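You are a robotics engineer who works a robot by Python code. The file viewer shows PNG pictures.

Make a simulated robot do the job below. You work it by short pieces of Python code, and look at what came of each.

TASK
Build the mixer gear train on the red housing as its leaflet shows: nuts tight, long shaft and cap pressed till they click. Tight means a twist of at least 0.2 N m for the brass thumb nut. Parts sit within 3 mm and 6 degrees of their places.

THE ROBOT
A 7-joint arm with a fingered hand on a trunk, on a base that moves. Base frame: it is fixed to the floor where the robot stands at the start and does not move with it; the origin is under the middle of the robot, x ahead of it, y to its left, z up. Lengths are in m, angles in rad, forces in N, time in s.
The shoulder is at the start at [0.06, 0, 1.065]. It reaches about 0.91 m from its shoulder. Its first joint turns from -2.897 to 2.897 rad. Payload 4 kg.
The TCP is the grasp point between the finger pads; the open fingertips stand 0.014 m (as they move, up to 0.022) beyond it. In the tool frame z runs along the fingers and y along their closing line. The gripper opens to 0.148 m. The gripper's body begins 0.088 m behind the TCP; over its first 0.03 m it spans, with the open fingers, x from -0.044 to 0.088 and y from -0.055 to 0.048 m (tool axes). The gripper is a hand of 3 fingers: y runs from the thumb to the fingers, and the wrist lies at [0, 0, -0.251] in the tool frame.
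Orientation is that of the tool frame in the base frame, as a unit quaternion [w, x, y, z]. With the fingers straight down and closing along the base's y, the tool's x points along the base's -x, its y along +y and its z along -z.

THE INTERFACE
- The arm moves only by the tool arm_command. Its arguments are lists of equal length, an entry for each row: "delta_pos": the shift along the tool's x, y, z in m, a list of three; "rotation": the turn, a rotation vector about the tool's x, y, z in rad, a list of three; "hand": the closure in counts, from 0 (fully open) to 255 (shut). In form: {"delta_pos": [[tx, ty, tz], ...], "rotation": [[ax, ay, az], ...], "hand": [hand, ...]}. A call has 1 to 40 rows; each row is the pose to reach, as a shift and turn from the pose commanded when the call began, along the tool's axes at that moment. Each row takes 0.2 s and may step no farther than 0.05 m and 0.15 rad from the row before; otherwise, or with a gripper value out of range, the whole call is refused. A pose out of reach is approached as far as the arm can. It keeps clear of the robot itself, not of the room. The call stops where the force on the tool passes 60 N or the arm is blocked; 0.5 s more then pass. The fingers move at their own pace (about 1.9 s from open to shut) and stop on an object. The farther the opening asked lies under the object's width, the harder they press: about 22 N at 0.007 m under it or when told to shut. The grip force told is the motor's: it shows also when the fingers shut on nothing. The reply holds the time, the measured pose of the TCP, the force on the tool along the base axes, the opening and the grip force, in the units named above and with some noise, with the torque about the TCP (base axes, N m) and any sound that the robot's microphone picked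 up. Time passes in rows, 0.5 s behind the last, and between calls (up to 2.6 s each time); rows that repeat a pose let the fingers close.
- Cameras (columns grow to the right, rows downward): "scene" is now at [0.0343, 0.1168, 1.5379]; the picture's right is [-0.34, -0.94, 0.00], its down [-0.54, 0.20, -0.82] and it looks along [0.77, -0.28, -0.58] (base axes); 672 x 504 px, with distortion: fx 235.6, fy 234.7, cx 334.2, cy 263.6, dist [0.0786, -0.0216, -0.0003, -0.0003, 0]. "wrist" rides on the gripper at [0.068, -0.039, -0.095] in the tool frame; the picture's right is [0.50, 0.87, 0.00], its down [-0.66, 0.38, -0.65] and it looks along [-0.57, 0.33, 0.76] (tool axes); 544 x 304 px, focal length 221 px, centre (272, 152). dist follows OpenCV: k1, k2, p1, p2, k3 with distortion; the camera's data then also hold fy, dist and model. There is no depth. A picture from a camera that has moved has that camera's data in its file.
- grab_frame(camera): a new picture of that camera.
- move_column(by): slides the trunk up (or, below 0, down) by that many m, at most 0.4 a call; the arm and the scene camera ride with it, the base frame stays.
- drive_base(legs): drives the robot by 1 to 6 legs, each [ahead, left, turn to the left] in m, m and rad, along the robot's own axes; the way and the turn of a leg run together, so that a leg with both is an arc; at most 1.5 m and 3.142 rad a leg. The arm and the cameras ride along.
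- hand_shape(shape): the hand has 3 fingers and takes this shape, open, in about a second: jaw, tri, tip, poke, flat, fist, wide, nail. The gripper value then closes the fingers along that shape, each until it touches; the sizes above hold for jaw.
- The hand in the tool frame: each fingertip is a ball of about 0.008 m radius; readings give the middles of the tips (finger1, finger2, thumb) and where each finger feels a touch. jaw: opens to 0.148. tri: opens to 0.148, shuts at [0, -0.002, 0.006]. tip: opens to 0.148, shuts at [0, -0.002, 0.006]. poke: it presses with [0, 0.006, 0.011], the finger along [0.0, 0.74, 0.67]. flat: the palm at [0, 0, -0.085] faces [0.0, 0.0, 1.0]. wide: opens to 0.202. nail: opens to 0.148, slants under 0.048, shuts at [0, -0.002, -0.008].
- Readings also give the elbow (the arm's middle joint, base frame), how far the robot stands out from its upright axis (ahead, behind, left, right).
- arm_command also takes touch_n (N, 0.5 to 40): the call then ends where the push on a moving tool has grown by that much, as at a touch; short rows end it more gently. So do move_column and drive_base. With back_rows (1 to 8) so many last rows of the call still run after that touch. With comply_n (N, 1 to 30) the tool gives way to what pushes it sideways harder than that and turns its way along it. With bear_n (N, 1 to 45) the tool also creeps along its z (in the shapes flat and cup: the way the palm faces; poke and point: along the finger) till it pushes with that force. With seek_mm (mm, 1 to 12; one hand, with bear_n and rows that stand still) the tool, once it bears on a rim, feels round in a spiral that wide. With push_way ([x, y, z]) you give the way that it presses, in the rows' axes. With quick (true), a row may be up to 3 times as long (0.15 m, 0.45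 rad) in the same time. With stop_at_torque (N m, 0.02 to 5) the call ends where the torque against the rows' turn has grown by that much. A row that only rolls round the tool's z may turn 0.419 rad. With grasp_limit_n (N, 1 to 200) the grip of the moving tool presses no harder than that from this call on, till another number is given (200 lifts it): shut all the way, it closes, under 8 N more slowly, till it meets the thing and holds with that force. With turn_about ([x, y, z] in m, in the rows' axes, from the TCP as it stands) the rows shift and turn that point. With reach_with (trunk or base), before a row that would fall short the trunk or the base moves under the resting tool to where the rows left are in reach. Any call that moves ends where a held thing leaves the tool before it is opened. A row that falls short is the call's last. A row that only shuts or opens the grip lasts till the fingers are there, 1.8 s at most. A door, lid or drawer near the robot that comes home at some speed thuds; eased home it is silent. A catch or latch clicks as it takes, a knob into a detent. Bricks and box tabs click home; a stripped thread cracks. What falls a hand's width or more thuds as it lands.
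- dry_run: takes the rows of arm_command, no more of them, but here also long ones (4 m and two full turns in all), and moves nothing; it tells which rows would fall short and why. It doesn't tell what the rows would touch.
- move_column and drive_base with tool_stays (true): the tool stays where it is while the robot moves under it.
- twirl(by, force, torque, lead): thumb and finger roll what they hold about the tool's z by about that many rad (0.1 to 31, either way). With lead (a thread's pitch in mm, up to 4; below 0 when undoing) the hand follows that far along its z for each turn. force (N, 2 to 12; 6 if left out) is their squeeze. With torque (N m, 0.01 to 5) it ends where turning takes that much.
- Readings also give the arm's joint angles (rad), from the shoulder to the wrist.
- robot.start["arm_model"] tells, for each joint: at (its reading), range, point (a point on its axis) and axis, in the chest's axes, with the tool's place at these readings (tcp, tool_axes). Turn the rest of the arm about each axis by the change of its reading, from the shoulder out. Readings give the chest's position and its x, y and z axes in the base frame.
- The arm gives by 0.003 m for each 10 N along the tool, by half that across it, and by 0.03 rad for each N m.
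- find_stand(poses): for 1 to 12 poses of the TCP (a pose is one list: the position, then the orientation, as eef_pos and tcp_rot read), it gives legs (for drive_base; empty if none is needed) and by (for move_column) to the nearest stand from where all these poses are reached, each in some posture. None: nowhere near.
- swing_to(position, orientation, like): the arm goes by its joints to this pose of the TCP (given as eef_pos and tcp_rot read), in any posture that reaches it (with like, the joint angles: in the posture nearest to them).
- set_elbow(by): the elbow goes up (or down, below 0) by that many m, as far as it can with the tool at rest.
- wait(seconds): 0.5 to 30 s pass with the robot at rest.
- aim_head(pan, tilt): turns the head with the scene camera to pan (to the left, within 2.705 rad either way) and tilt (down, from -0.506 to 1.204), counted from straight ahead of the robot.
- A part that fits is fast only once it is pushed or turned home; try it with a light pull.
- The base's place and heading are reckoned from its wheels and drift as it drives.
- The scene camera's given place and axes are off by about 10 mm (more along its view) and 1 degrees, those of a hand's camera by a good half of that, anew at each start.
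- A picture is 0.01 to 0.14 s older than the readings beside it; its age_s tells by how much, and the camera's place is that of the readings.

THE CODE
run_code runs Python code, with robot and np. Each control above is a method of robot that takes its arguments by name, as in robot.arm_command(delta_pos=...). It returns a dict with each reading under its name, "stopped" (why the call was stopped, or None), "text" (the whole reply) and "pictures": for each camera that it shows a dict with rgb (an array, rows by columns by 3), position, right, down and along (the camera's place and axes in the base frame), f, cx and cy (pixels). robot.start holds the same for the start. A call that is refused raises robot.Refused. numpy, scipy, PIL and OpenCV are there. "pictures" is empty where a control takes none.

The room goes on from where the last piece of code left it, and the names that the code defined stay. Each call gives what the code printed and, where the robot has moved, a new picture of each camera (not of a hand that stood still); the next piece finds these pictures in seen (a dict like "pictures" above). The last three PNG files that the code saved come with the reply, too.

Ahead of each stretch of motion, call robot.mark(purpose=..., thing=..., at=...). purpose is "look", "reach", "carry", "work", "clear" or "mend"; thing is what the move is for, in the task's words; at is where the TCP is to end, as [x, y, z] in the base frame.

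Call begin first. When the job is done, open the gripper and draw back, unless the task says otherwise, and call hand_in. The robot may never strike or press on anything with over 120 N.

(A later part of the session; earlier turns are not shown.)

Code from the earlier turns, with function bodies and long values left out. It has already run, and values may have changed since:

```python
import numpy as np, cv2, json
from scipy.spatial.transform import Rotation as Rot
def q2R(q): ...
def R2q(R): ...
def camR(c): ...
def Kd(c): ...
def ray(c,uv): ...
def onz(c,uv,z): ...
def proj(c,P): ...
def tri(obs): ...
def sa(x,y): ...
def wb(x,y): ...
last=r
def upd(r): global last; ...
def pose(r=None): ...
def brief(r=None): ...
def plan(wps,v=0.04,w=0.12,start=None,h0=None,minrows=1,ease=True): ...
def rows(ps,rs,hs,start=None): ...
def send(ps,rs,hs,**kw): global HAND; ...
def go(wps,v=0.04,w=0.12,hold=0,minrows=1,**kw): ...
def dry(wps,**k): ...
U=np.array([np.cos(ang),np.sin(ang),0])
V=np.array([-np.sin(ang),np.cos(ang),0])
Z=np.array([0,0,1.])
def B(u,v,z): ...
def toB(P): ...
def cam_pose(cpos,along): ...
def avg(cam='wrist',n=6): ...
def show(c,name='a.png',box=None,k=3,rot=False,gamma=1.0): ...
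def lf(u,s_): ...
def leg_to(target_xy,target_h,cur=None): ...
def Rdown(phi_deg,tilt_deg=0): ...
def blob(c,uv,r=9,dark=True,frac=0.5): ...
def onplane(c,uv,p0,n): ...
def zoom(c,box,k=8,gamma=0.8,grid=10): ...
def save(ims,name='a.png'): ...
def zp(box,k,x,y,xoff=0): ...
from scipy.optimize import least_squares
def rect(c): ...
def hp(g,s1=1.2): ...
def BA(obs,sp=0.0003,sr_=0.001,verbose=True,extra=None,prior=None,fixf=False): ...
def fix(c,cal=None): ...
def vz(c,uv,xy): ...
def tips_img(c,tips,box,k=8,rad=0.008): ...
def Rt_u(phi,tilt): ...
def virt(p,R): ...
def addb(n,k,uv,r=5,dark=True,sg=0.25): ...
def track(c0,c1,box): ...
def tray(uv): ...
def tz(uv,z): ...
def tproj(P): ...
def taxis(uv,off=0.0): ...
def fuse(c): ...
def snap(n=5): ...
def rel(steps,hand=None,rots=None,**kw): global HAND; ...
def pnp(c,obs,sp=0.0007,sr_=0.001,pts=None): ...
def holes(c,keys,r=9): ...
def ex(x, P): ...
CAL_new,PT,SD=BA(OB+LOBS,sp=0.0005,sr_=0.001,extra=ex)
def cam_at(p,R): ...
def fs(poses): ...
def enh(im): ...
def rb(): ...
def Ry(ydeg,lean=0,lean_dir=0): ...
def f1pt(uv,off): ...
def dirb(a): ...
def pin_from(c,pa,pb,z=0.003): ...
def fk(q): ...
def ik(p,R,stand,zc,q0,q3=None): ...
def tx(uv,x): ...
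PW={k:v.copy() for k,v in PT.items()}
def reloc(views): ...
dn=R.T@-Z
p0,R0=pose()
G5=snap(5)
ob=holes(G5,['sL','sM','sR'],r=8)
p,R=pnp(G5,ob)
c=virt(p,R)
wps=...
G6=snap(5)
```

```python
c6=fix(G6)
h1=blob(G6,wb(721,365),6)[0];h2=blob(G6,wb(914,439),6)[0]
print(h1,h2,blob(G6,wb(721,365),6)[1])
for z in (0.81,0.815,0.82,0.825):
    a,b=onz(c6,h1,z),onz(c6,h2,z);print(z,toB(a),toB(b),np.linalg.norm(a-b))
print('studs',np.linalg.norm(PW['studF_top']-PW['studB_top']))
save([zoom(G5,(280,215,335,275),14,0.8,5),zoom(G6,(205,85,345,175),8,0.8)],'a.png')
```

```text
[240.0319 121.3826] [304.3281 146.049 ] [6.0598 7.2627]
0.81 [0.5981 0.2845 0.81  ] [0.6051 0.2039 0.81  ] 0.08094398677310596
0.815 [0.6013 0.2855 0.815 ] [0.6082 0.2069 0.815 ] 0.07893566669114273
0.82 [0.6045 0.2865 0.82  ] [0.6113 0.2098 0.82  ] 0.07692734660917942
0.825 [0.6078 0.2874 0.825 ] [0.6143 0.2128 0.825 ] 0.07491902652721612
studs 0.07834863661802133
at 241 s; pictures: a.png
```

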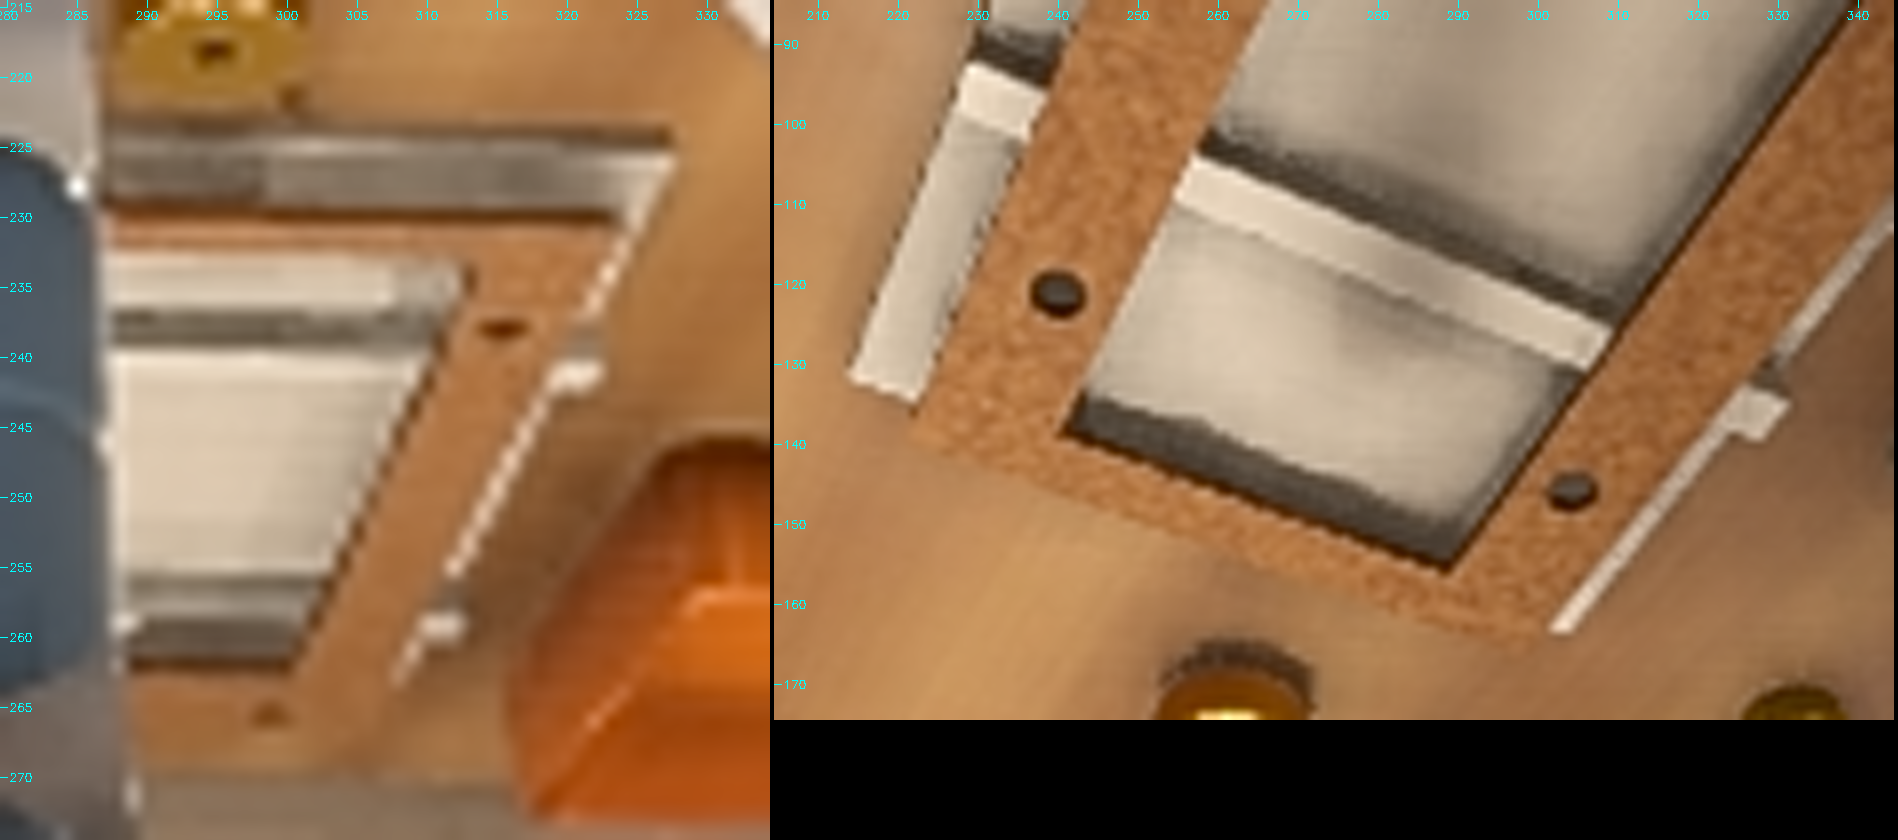

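```python
c5=virt(p,R)
for o5,o6 in [((315.4,238.0),h1),((313.3,233.2),(240.4,138.6)),((294.8,217.8),wb(786,542))]:
    P,e=tri([(c5,o5),(c6,o6)]);print(toB(P),e)
def ortho(c,u0,u1,v0,v1,z,s=5000,gamma=0.8,step=0.02,img=None):
    us=np.arange(u0,u1,1/s);vs=np.arange(v1,v0,-1/s)
    uu,vv=np.meshgrid(us,vs)
    P=B(0,0,z)+uu.reshape(-1,1)*U+vv.reshape(-1,1)*V
    q=proj(c,P).reshape(len(vs),len(us),2).astype(np.float32)
    im=cv2.remap((c['rgb'] if img is None else img).astype(np.float32),q[...,0],q[...,1],cv2.INTER_CUBIC)
    im=(255*(np.clip(im,0,255)/255.)**gamma).astype(np.uint8).copy()
    for u in np.arange(np.ceil(u0/step)*step,u1,step):
        X=int((u-u0)*s);cv2.line(im,(X,0),(X,8),(0,255,255),1);cv2.putText(im,'%.3f'%u,(X-20,22),0,0.4,(0,255,255),1)
    for v in np.arange(np.ceil(v0/step)*step,v1,step):
        Y=int((v1-v)*s);cv2.line(im,(0,Y),(8,Y),(0,255,255),1);cv2.putText(im,'%.3f'%v,(10,Y+4),0,0.4,(0,255,255),1)
    return im
save(ortho(c6,0.55,0.79,0.17,0.39,0.816),'a.png')
```

```text
[0.6026 0.2851 0.8166] [0.0007, 0.0007]
[0.5824 0.2745 0.8165] [0.0013, 0.0013]
[0.5315 0.2205 0.8149] [0.0005, 0.0005]
at 241 s; pictures: a.png
```

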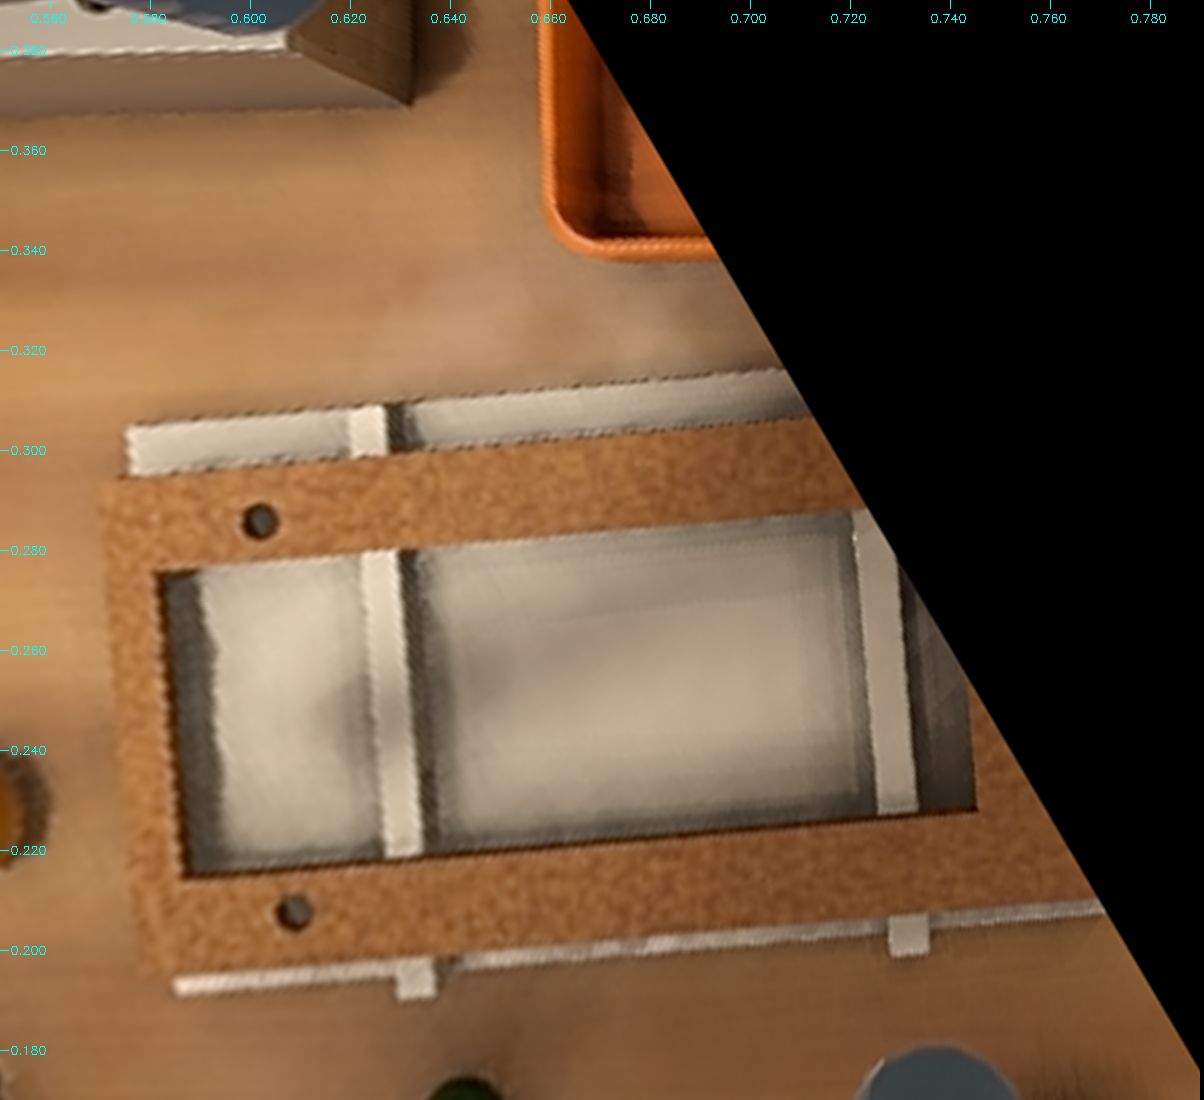

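```python
print(last['fingertips'])
ga,gb=onz(c6,h1,0.8162),onz(c6,h2,0.8162)
gy=(ga-gb)/np.linalg.norm(ga-gb); gx=np.cross(gy,Z); yaw=np.degrees(np.arctan2(gx@V,gx@U)); print(yaw)
g0=(ga+gb)/2
Pg=g0+gx*0.071-gy*0.020; Pg[2]=0.8212
Rg=Rdown(-150+yaw)
print(toB(Pg))
robot.mark(purpose='reach',thing='gasket',at=Pg.tolist())
go([(Pg+Z*0.035,Rg,0),(Pg+Z*0.012,Rg,0)],v=0.03)
go([(Pg,Rg,0)],v=0.005,touch_n=4)
G7=snap(5); show(G7,'a.png',k=3); print(last['fingertips'],pose()[0]-Pg)
```

```text
[[0.0713, 0.0407, 0.0057], [-0.0708, 0.0416, 0.0059], [0.0002, -0.0825, 0.0064]]
5.012935062498288
[0.678  0.2329 0.8212]
t 242.2 pos [1.0443, -0.3889, 0.8321] F [-0.9, -1.0, -0.5] T [0.0, -0.03, 0.01] w 0.1458 gf 0.0 stop None
   | joints allow a turn about the tool's z of: [1.222, -6.283]
t 243.4 pos [1.0435, -0.3878, 0.8223] F [-0.1, 0.4, 0.7] T [0.02, 0.04, -0.03] w 0.1458 gf 0.1 stop None
   | joints allow a turn about the tool's z of: [1.222, -6.283]
[[0.0713, 0.0407, 0.0057], [-0.0708, 0.0416, 0.0059], [0.0002, -0.0825, 0.0064]] [ 0.     -0.0007  0.0011]
at 243 s; pictures: scene, wrist, a.png
```

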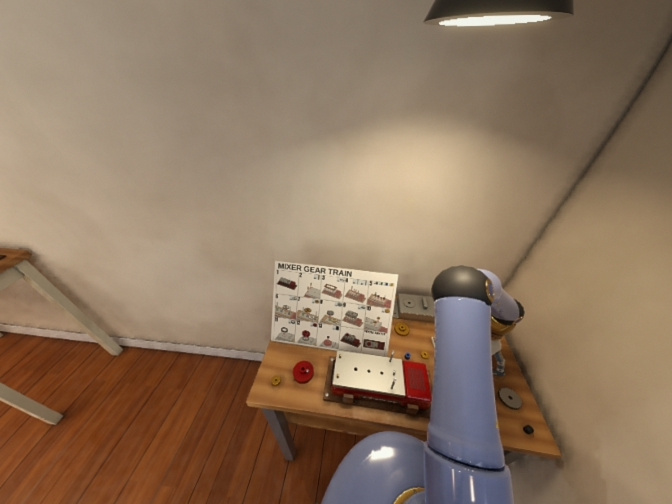

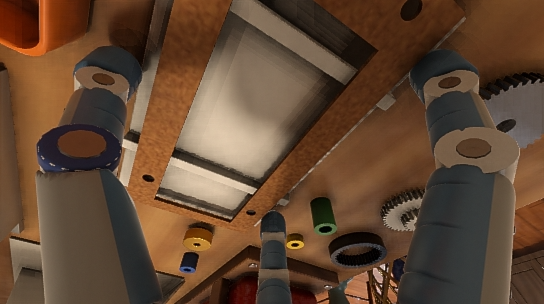

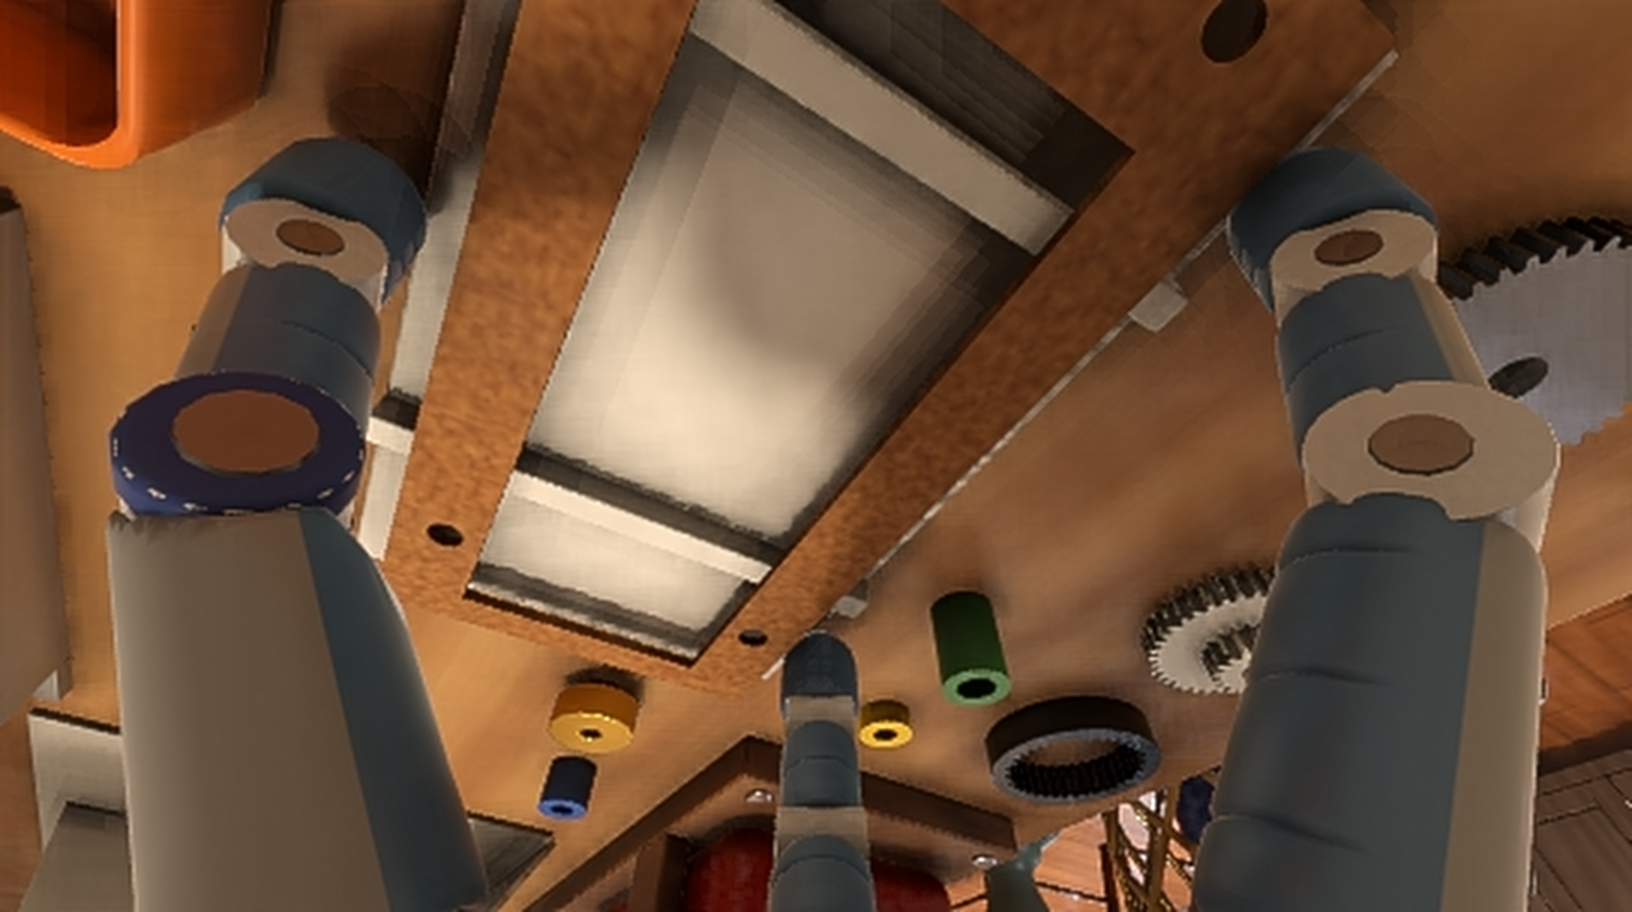

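```python
c7=fix(G7)
def gholes(c,uvs=((444,534),(752,637),(1233,28))):
    return [blob(c,wb(*uvs[0]),9)[0],blob(c,wb(*uvs[1]),7)[0],blob(c,wb(*uvs[2]),16)[0]]
k1,k2,k3=gholes(G7); print(k1,k2,k3)
for a,b in [(h1,k1),(h2,k2),((240.4,138.6),wb(463,595)),((288.9,156.2),wb(692,665)),(wb(1166,55),wb(1133,151))]:
    P,e=tri([(c6,a),(c7,b)]);print(toB(P),e,(P-G7['tp'])@G7['tR'])
for z in (0.004,0.005,0.006,0.007,0.008):
    a,b,d=tz(k1,z),tz(k2,z),tz(k3,z)
    print(z,a,b,d,np.linalg.norm(a-b),np.linalg.norm(b-d),np.linalg.norm(a-d))
xy=lambda k:PW[k][:2]
print(np.linalg.norm(xy('studB_top')-xy('dB')),np.linalg.norm(xy('studF_top')-xy('dB')),np.linalg.norm(xy('studF_top')-xy('dF')),np.linalg.norm(xy('studB_top')-xy('dF')))
print(G7['tR'].T@-Z)
# other parts, triangulated from the two views
for n,a,b in [('green',(1074,460),(976,687)),('yellow',(1000,537),(885,734)),('blue',(753,622),(562,809)),('nut2',(786,542),(590,734)),('ring',(1147,556),(1075,766)),('grey',(1431,186),(1518,375))]:
    P,e=tri([(c6,wb(*a)),(c7,wb(*b))]);print(n,toB(P),e)
```

```text
[147.8494 177.9162] [250.5896 212.3004] [410.7178   9.3054]
[0.6017 0.2853 0.816 ] [0.0004, 0.0004] [-0.0721 -0.0582  0.0059]
[0.6091 0.2073 0.8166] [0.0005, 0.0005] [-0.0717  0.0201  0.0049]
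[0.581  0.2752 0.8155] [0.0003, 0.0003] [-0.0936 -0.05    0.0062]
[0.5859 0.2131 0.815 ] [0.0004, 0.0004] [-0.0943  0.0123  0.0065]
[0.7445 0.2347 0.8302] [0.0002, 0.0002] [ 0.0656  0.0049 -0.0085]
0.004 [-0.0699 -0.0576  0.004 ] [-0.0706  0.0201  0.004 ] [0.0824 0.0114 0.004 ] 0.07768960995211455 0.15325566932421938 0.16718308038791851
0.005 [-0.0712 -0.0577  0.005 ] [-0.072   0.0207  0.005 ] [0.0826 0.012  0.005 ] 0.07846387290826129 0.1547830317044702 0.1688492448353736
0.006 [-0.0726 -0.0579  0.006 ] [-0.0734  0.0214  0.006 ] [0.0827 0.0125 0.006 ] 0.07923813586440803 0.156310394084721 0.17051540928282874
0.007 [-0.074 -0.058  0.007] [-0.0747  0.022   0.007 ] [0.0828 0.013  0.007 ] 0.08001239882055479 0.15783775646497178 0.17218157373028384
0.008 [-0.0754 -0.0582  0.008 ] [-0.0761  0.0226  0.008 ] [0.083  0.0136 0.008 ] 0.08078666177670152 0.15936511884522256 0.17384773817773894
0.15414265434201163 0.16940764183609275 0.15471981182637354 0.16852885659897854
[-0.0013  0.0043  1.    ]
green [0.6376 0.156  0.8266] [0.0004, 0.0004]
yellow [0.5775 0.135  0.8089] [0.0003, 0.0003]
blue [0.4713 0.2061 0.816 ] [0.0006, 0.0006]
nut2 [0.5317 0.2207 0.8154] [0.0005, 0.0005]
ring [0.6047 0.0716 0.8128] [0.0002, 0.0002]
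grey [0.7629 0.1295 0.8104] [0.0003, 0.0003]
at 243 s; pictures: none, as the robot has not moved
```

```python
robot.mark(purpose='reach',thing='gasket',at=pose()[0].tolist())
rel([[0,0,0]]*5,hand=[12,24,36,48,48],grasp_limit_n=7)
G8=snap(5); show(G8,'a.png',k=3); print(last['fingertips'])
k1,k2,k3=gholes(G8); print(k1,k2,k3)
```

```text
t 245.0 pos [1.0434, -0.3879, 0.8223] F [0.1, -1.2, 0.4] T [0.02, -0.02, 0.02] w 0.1367 gf 6.8 stop None
   | mean force: [0.08, -0.29, 0.04]
   | touch: [[0.0592, 0.0317, 0.0068], [-0.0596, 0.0325, 0.008], [0.0003, -0.07, 0.0064]]
   | joints allow a turn about the tool's z of: [1.222, -6.283]
[[0.0609, 0.0379, 0.0078], [-0.0607, 0.0368, 0.0092], [0.0004, -0.0751, 0.0066]]
[146.2554 177.8695] [249.4272 212.2804] [408.0687   8.4615]
at 245 s; pictures: scene, wrist, a.png
```

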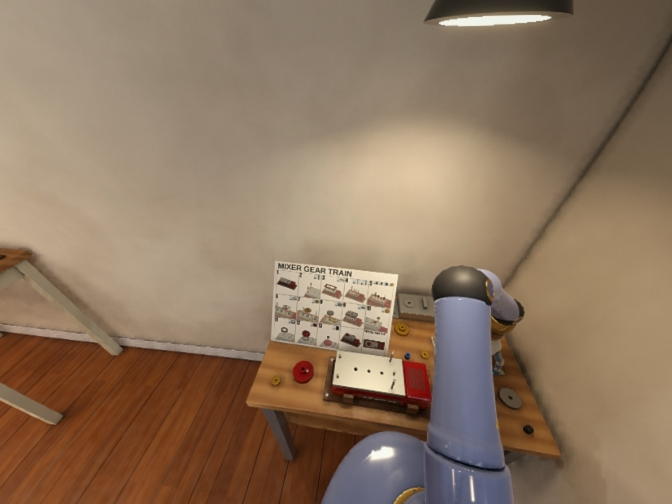

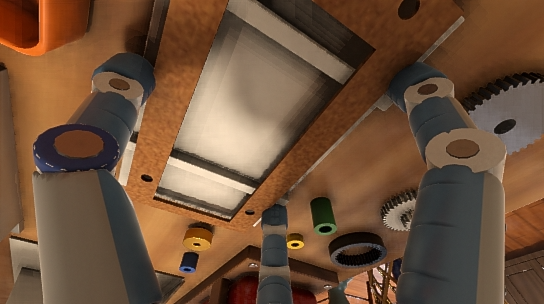

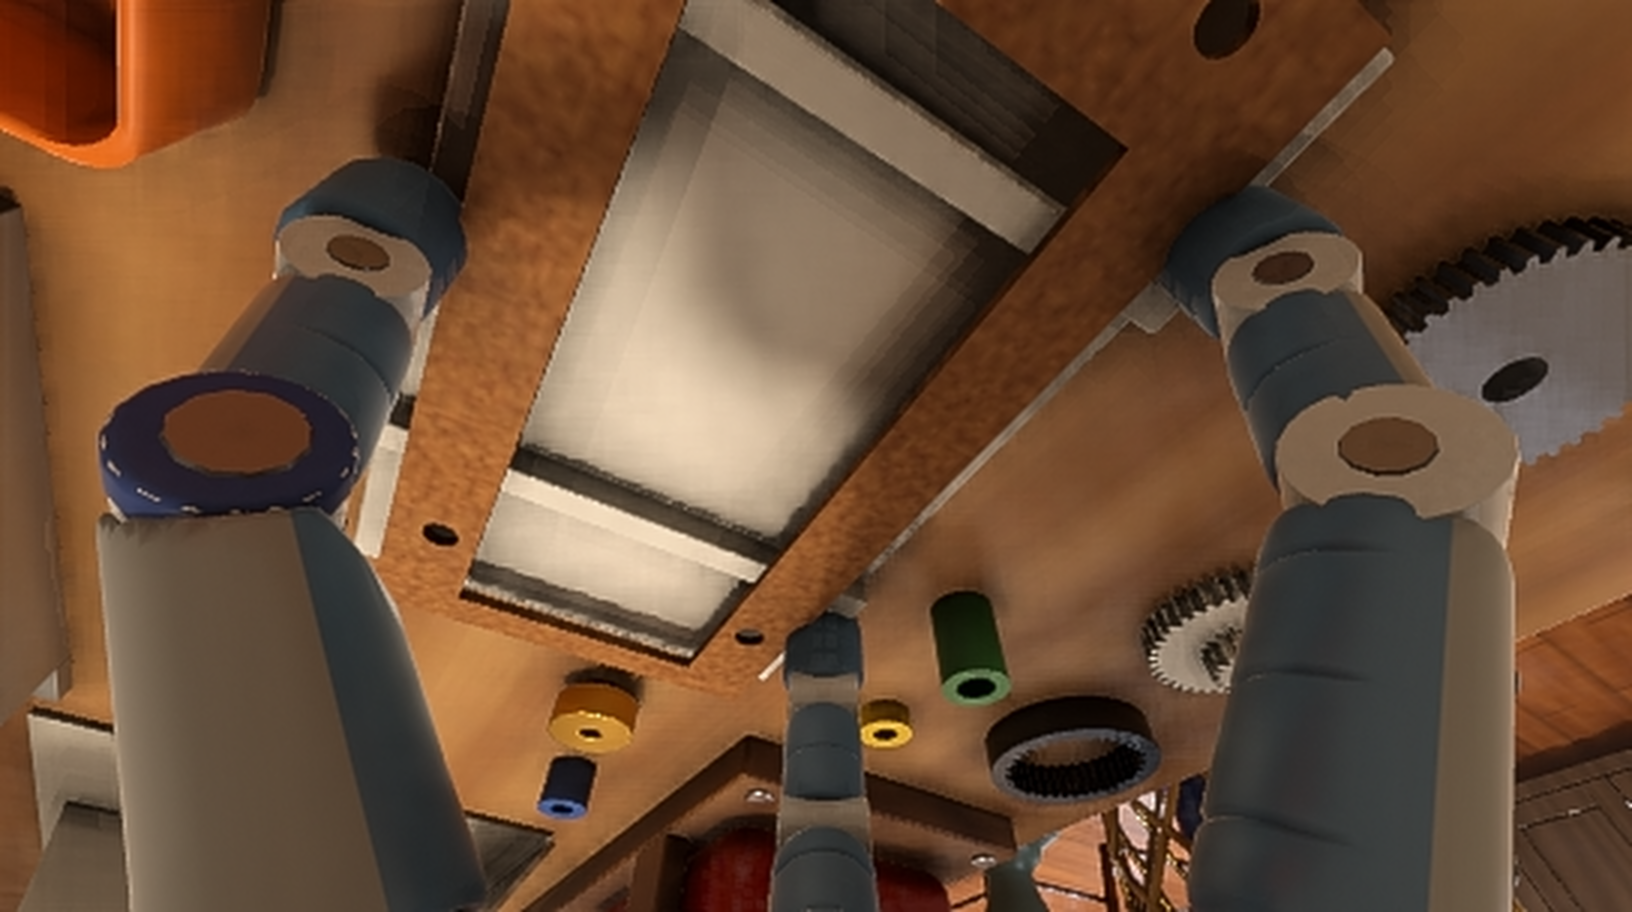

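```python
p0,R0=pose()
robot.mark(purpose='carry',thing='gasket',at=(p0+Z*0.04).tolist())
rel([[0,0,-d] for d in (0.003,0.009,0.018,0.03,0.04)])
G9=snap(5); show(G9,'a.png',k=3); print(last['fingertips'])
k1,k2,k3=gholes(G9); print(k1,k2,k3)
```

```text
t 246.5 pos [1.0434, -0.3861, 0.8625] F [-0.2, -1.2, -0.2] T [0.0, -0.03, -0.04] w 0.1345 gf 7.2 stop None
   | touch: [[0.0595, 0.031, 0.0063], [-0.0589, 0.0293, 0.0064], [0.0003, -0.0695, 0.0059]]
   | joints allow a turn about the tool's z of: [1.047, -6.283]
[[0.0593, 0.037, 0.008], [-0.0573, 0.0355, 0.0084], [-0.0007, -0.076, 0.0068]]
[144.7143 177.4822] [247.4761 212.4174] [405.0506   9.9908]
at 246 s; pictures: scene, wrist, a.png
```

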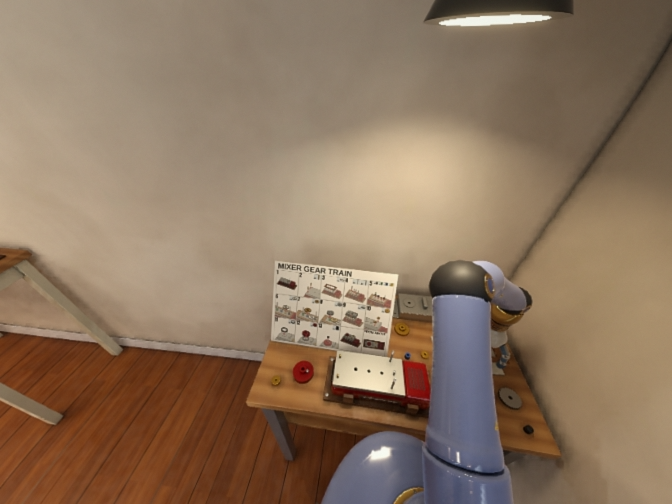

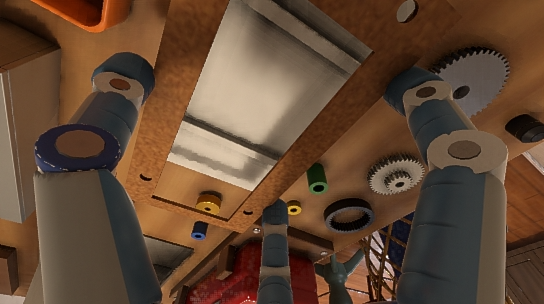

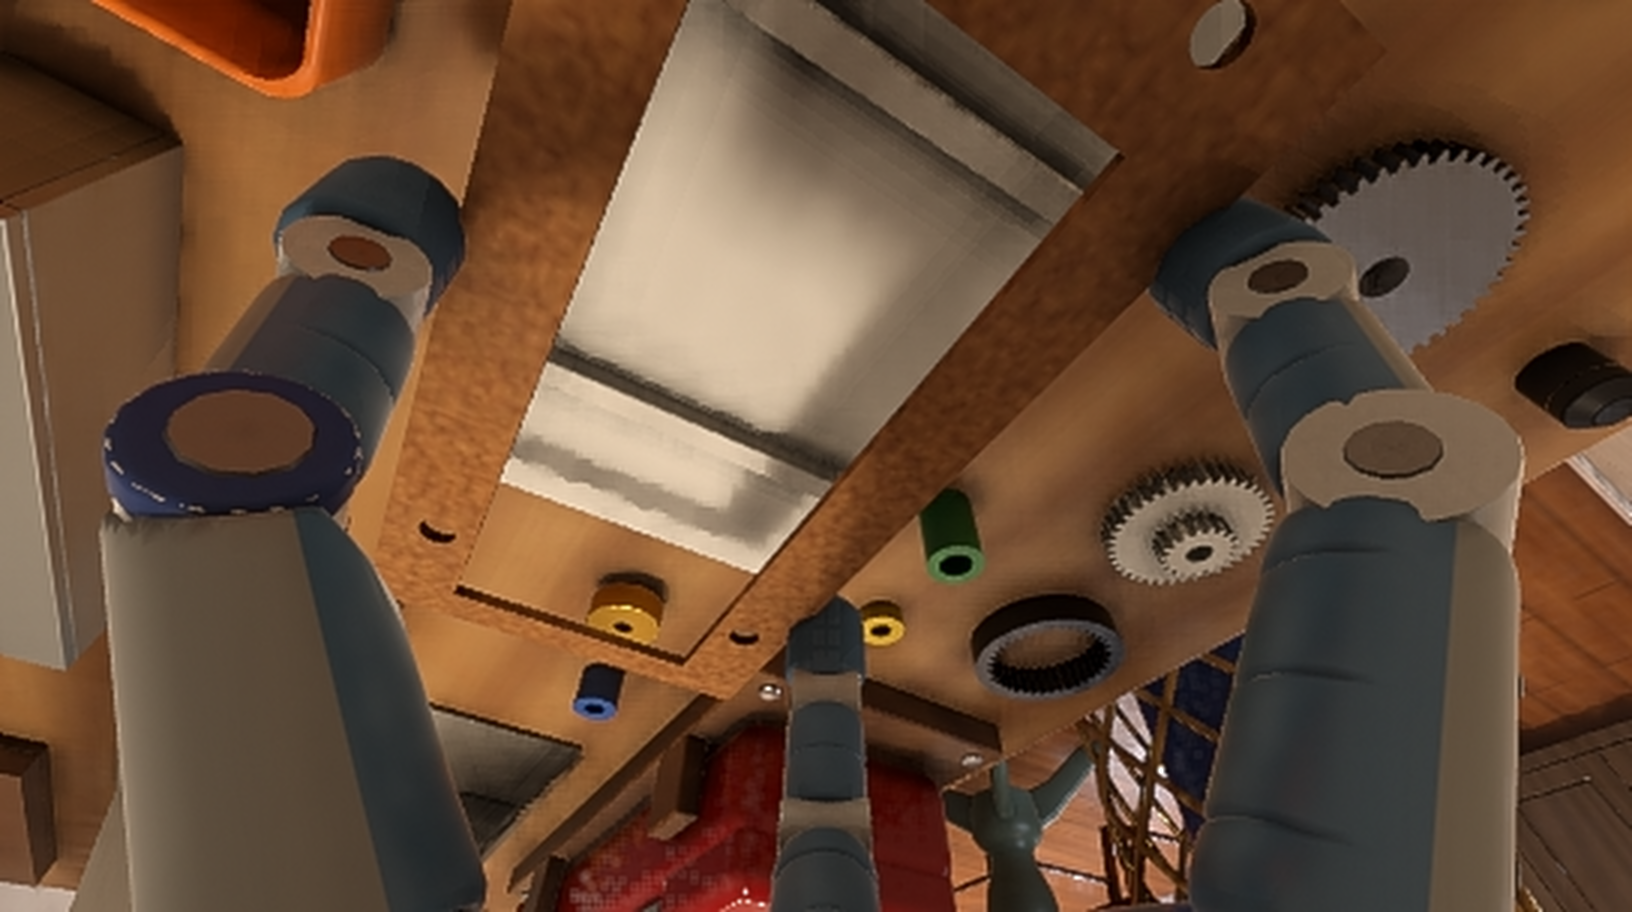

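```python
def fit2(Pt,Pw,zt):
    """level tool pose that puts the tool points Pt over the world points Pw"""
    Pt=np.array(Pt);Pw=np.array(Pw)
    def f(x):
        R_=Rdown(x[2]);return ((Pt@R_.T)[:,:2]+x[:2]-Pw[:,:2]).ravel()
    so=min((least_squares(f,[Pw[0,0],Pw[0,1],a0]) for a0 in (30,-150)),key=lambda s_:s_.cost)
    print('fit res mm',(so.fun*1e3).round(2),'phi',so.x[2])
    return np.r_[so.x[:2],zt],so.x[2]
Ht=[tz((145.2,177.0),0.005),tz((247.6,212.0),0.005),tz((406.8,11.0),0.005)]
print(Ht)
Pt_,phi=fit2(Ht,[PT['studF_top'],PT['studB_top'],PT['dB']],0.961)
print(toB(Pt_))
wps=[(B(0.665,0.215,0.92),Rdown(-132),None),(B(0.61,0.165,0.975),Rdown(-80),None),(B(0.50,0.125,0.99),Rdown(-15),None),(Pt_+U*0.03+Z*0.02,Rdown(phi-3),None),(Pt_,Rdown(phi),None)]
d=dry(wps)
robot.mark(purpose='carry',thing='gasket',at=(Pt_-Z*0.06).tolist())
if 'every row is in reach' in d['text']:
    go(wps,v=0.032,w=0.13)
    G10=snap(5); show(G10,'a.png',k=3); print(last['fingertips'])
```

```text
[array([-0.0712, -0.0594,  0.005 ]), array([-0.0728,  0.0185,  0.005 ]), array([0.0814, 0.0111, 0.005 ])]
fit res mm [-0.56  0.67  0.47 -0.21  0.09 -0.46] phi -328.0069754625715
[0.3304 0.1127 0.961 ]
every row is in reach
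fingertips at the last pose, as now bent (base frame): [[0.638, -0.292, 0.952], [0.745, -0.339, 0.951], [0.648, -0.419, 0.953]]
t 252.1 pos [0.6781, -0.3484, 0.959] F [0.5, -0.3, 0.5] T [0.01, 0.0, 0.02] w 0.1349 gf 6.9 stop None
   | touch: [[0.0601, 0.029, 0.0078], [-0.0605, 0.0291, 0.0069], [-0.0001, -0.0721, 0.0074]]
   | joints allow a turn about the tool's z of: [3.665, -4.363]
[[0.06, 0.0345, 0.0072], [-0.0598, 0.0349, 0.0092], [-0.0006, -0.0768, 0.0075]]
at 252 s; pictures: scene, wrist, a.png
```

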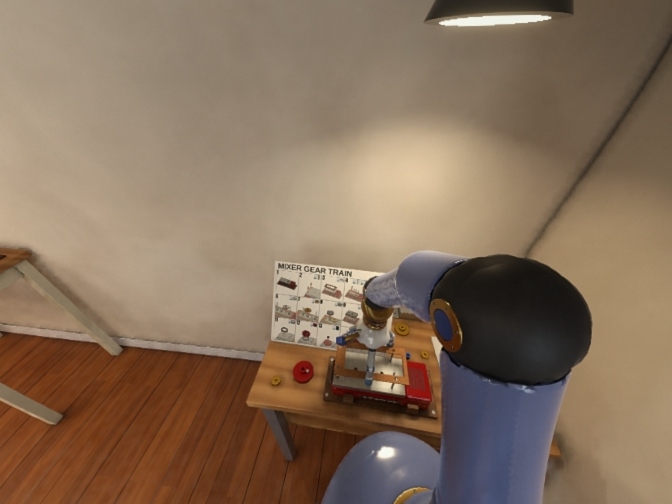

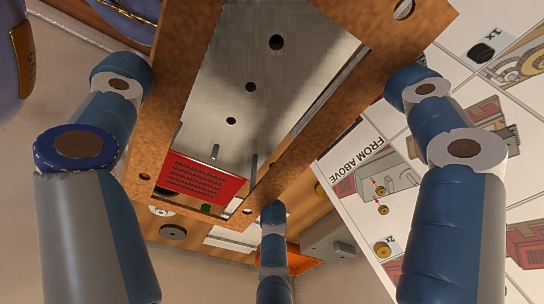

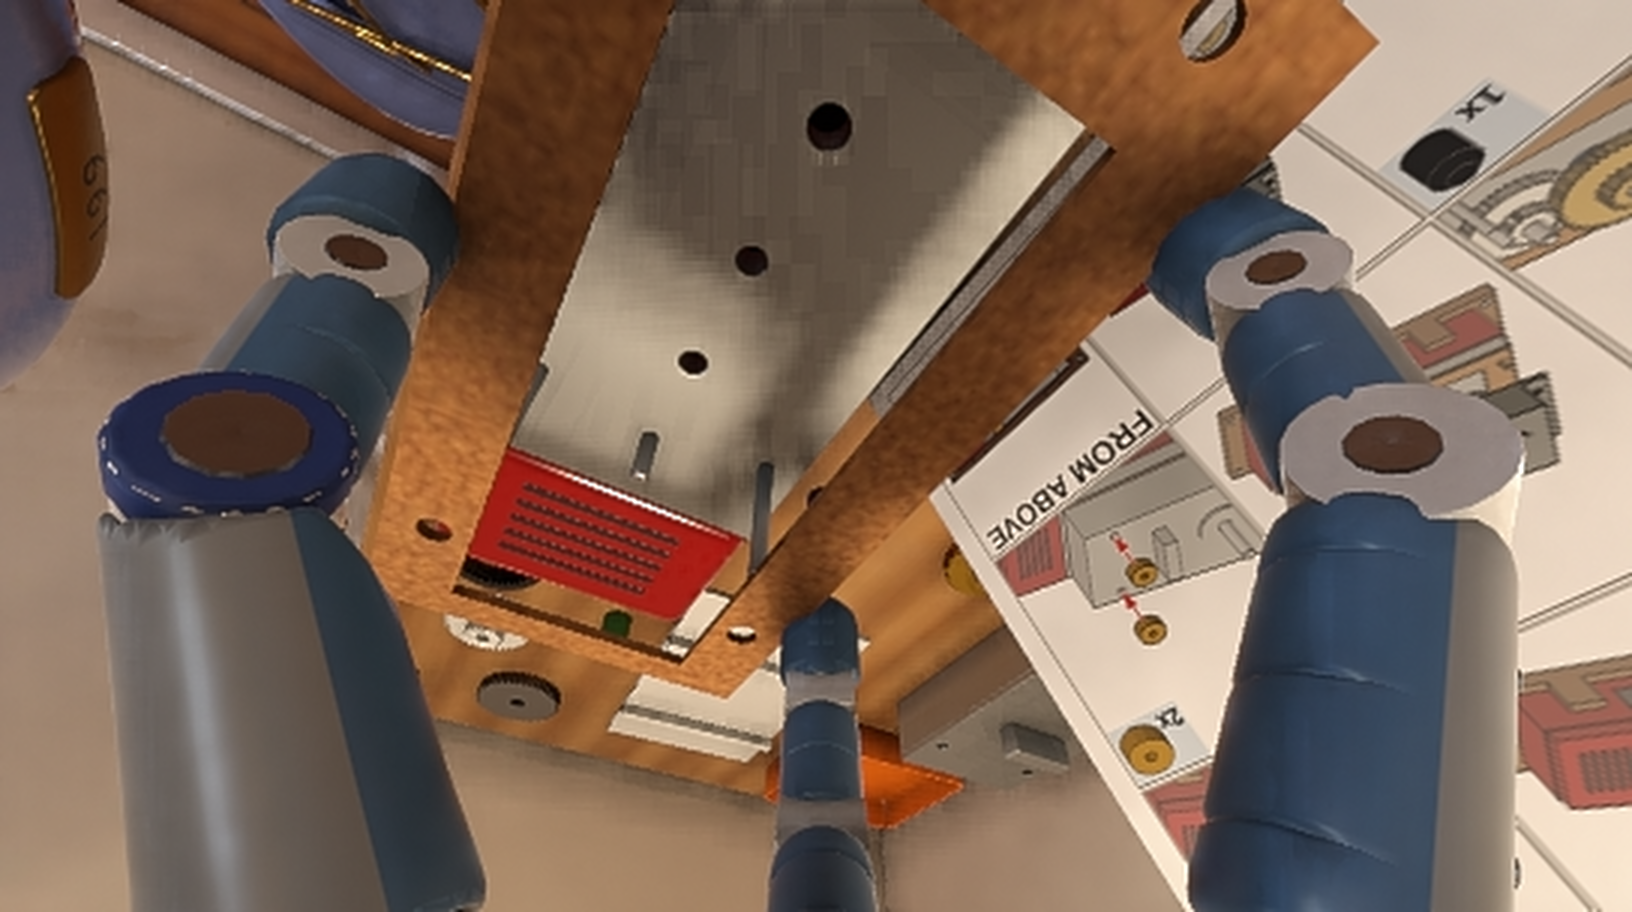

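```python
ob=holes(G10,['sL','sM','sR'],r=11); print(ob)
p,R=pnp(G10,ob)
c=virt(p,R)
for k in ['studF_top','studB_top']:
    print(k,proj(c,PT[k]),proj(c,PT[k]*[1,1,0]+Z*0.8854),(PT[k]-p)@R)
print(proj(c,PT['mot_top']),proj(c,PT['mot_top']*[1,1,0]+Z*0.8854), R.T@-Z)
save([zoom(G10,(130,110,190,205),10,0.8,5),zoom(G10,(205,135,270,235),10,0.8,5)],'a.png')
save([zoom(G10,(360,0,470,60),10,0.8,5)],'b.png')
save([zoom(G7,(130,160,190,205),10,0.8,5),zoom(G7,(215,195,270,235),10,0.8,5),zoom(G7,(360,0,470,60),7,0.8,5)],'c.png')
```

```text
[('sL', array([275.9542,  41.8218]), 0.2), ('sM', array([250.0986,  86.4111]), 0.2), ('sR', array([230.5861, 120.356 ]), 0.2)]
pnp corr [-0.3998 -0.0545 -0.3266 -0.0015  0.0456  0.2112] res [[-0.1, -0.03], [0.04, -0.01], [0.08, 0.02]]
studF_top [[152.6824 167.9907]] [[178.432  122.3563]] [-0.0716 -0.0582  0.0145]
studB_top [[250.6001 202.6442]] [[254.5449 155.1557]] [-0.0722  0.0201  0.0142]
[[212.7907 157.2241]] [[216.5104 144.5   ]] [ 0.0012 -0.0043  1.    ]
at 252 s; pictures: a.png, b.png, c.png
```

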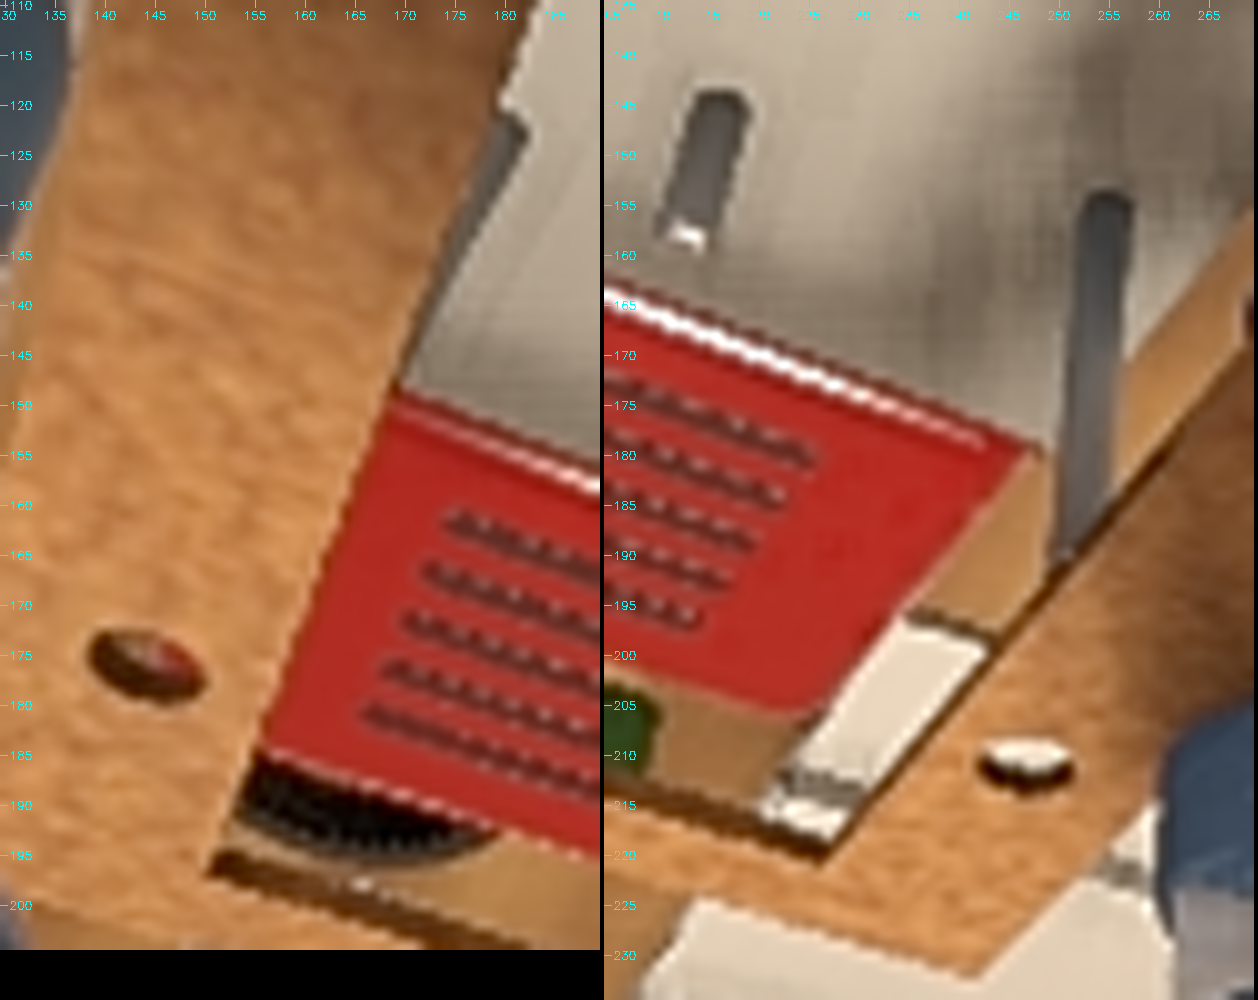

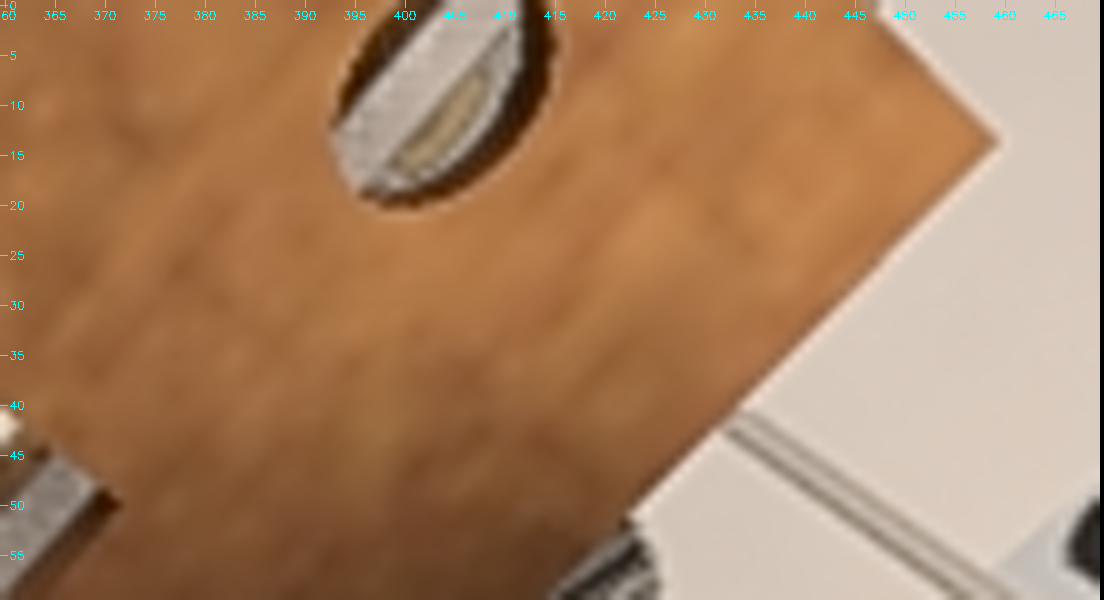

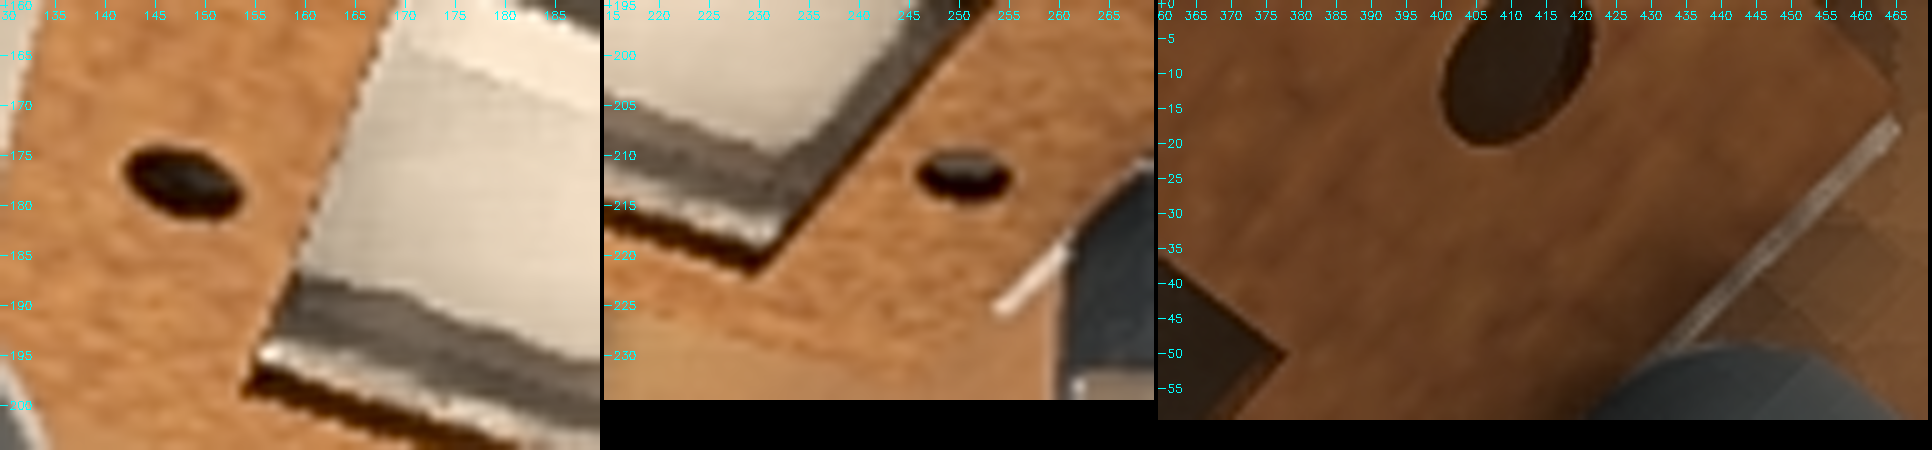

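```python
def rigid(Pm,uvs,sig=0.25,x0=None,prior=(0.01,0.05)):
    Pm=np.array(Pm);uvs=np.array(uvs);m=Pm.mean(0)
    T=lambda x,P:(np.atleast_2d(P)-m)@Rot.from_rotvec(x[3:]).as_matrix().T+m+x[:3]
    so=least_squares(lambda x:np.r_[((tproj(T(x,Pm))-uvs)/sig).ravel(),x[:3]/prior[0],x[3:]/prior[1]],np.zeros(6),x_scale=1e-3)
    print('rigid',(so.x*1e3).round(1),'res',(so.fun[:-6]*sig).round(2))
    return lambda P:T(so.x,P)
g7=[(147.85,177.9),(250.6,212.3),(153.8,199.2),(229.7,222.3),(378.0,50.0),(465.3,14.3)]
GM=np.array([tz(q,0.005) for q in g7]+[tz((410.7,7.6),0.005)])
Tg=rigid(GM[:6],[(144.3,176.2),(246.7,211.2),(150.2,197.5),(226.2,221.3),(371.5,49.6),(459.6,13.7)])
Hh=Tg(GM[[0,1,6]]); print(Hh)
dn=R.T@-Z
for h,k in zip(Hh,['studF_top','studB_top','dB']):
    s=(PT[k]-p)@R; s=s-dn*(s[2]-h[2])/dn[2]; print(k,s,(s-h)*1e3)
# stud bases straight from the picture
print(toB(onz(c,(254.8,155.6),0.8854)),toB(PT['studB_top']))
```

```text
rigid [-1.3 -2.8  0.4 -8.8  9.3 -0.5] res [-0.28  0.    0.13  0.21  0.19 -0.08  0.02 -0.14  0.04 -0.02 -0.05  0.02]
[[-0.0725 -0.0605  0.0063]
 [-0.0732  0.018   0.0056]
 [ 0.0816  0.0086  0.0042]]
studF_top [-0.0716 -0.0582  0.0063] [0.9304 2.3151 0.    ]
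studB_top [-0.0722  0.0202  0.0056] [1.0158 2.1948 0.    ]
dB [0.0818 0.0137 0.0042] [0.142  5.1332 0.    ]
[0.4024 0.1342 0.8854] [0.402  0.1337 0.9442]
at 252 s; pictures: none, as the robot has not moved
```

```python
a_=lambda d:np.arctan(d[1]/d[0])*1e3
W_=Tg(GM); print('gasket window edge',a_(W_[4]-W_[3]),'outer',a_(Tg(GM[5])[0]-tz((241.7,232.6),0.0056)), 'left window edge',a_(tz(wb(672,0),0.005)-W_[2]))
tl=lambda k:(PT[k]-p)@R
print('housing sL-sR',a_(tl('sL')-tl('sR')),'dowels-studs',a_(tl('dB')+tl('dF')-tl('studF_top')-tl('studB_top')))
q=[(onz(c,o[1],0.8854)-p)@R for o in ob]; print('direct',a_(q[0]-q[2]),q)
print('gasket centre line y at studs',(W_[0]+W_[1])/2,(W_[2]+W_[3])/2)
show(G10,'a.png',box=(260,30,400,170),k=7)
```

```text
gasket window edge 2.20714511850931 outer 2.150975087224547 left window edge 0.4613332817391837
housing sL-sR 14.187381303358032 dowels-studs 16.179470339751628
direct 16.04029790839077 [array([ 0.0314, -0.0172,  0.0727]), array([-0.0077, -0.0179,  0.0727]), array([-0.0455, -0.0185,  0.0728])]
gasket centre line y at studs [-0.0729 -0.0213  0.0059] [-0.0951 -0.0213  0.0062]
at 252 s; pictures: a.png
```

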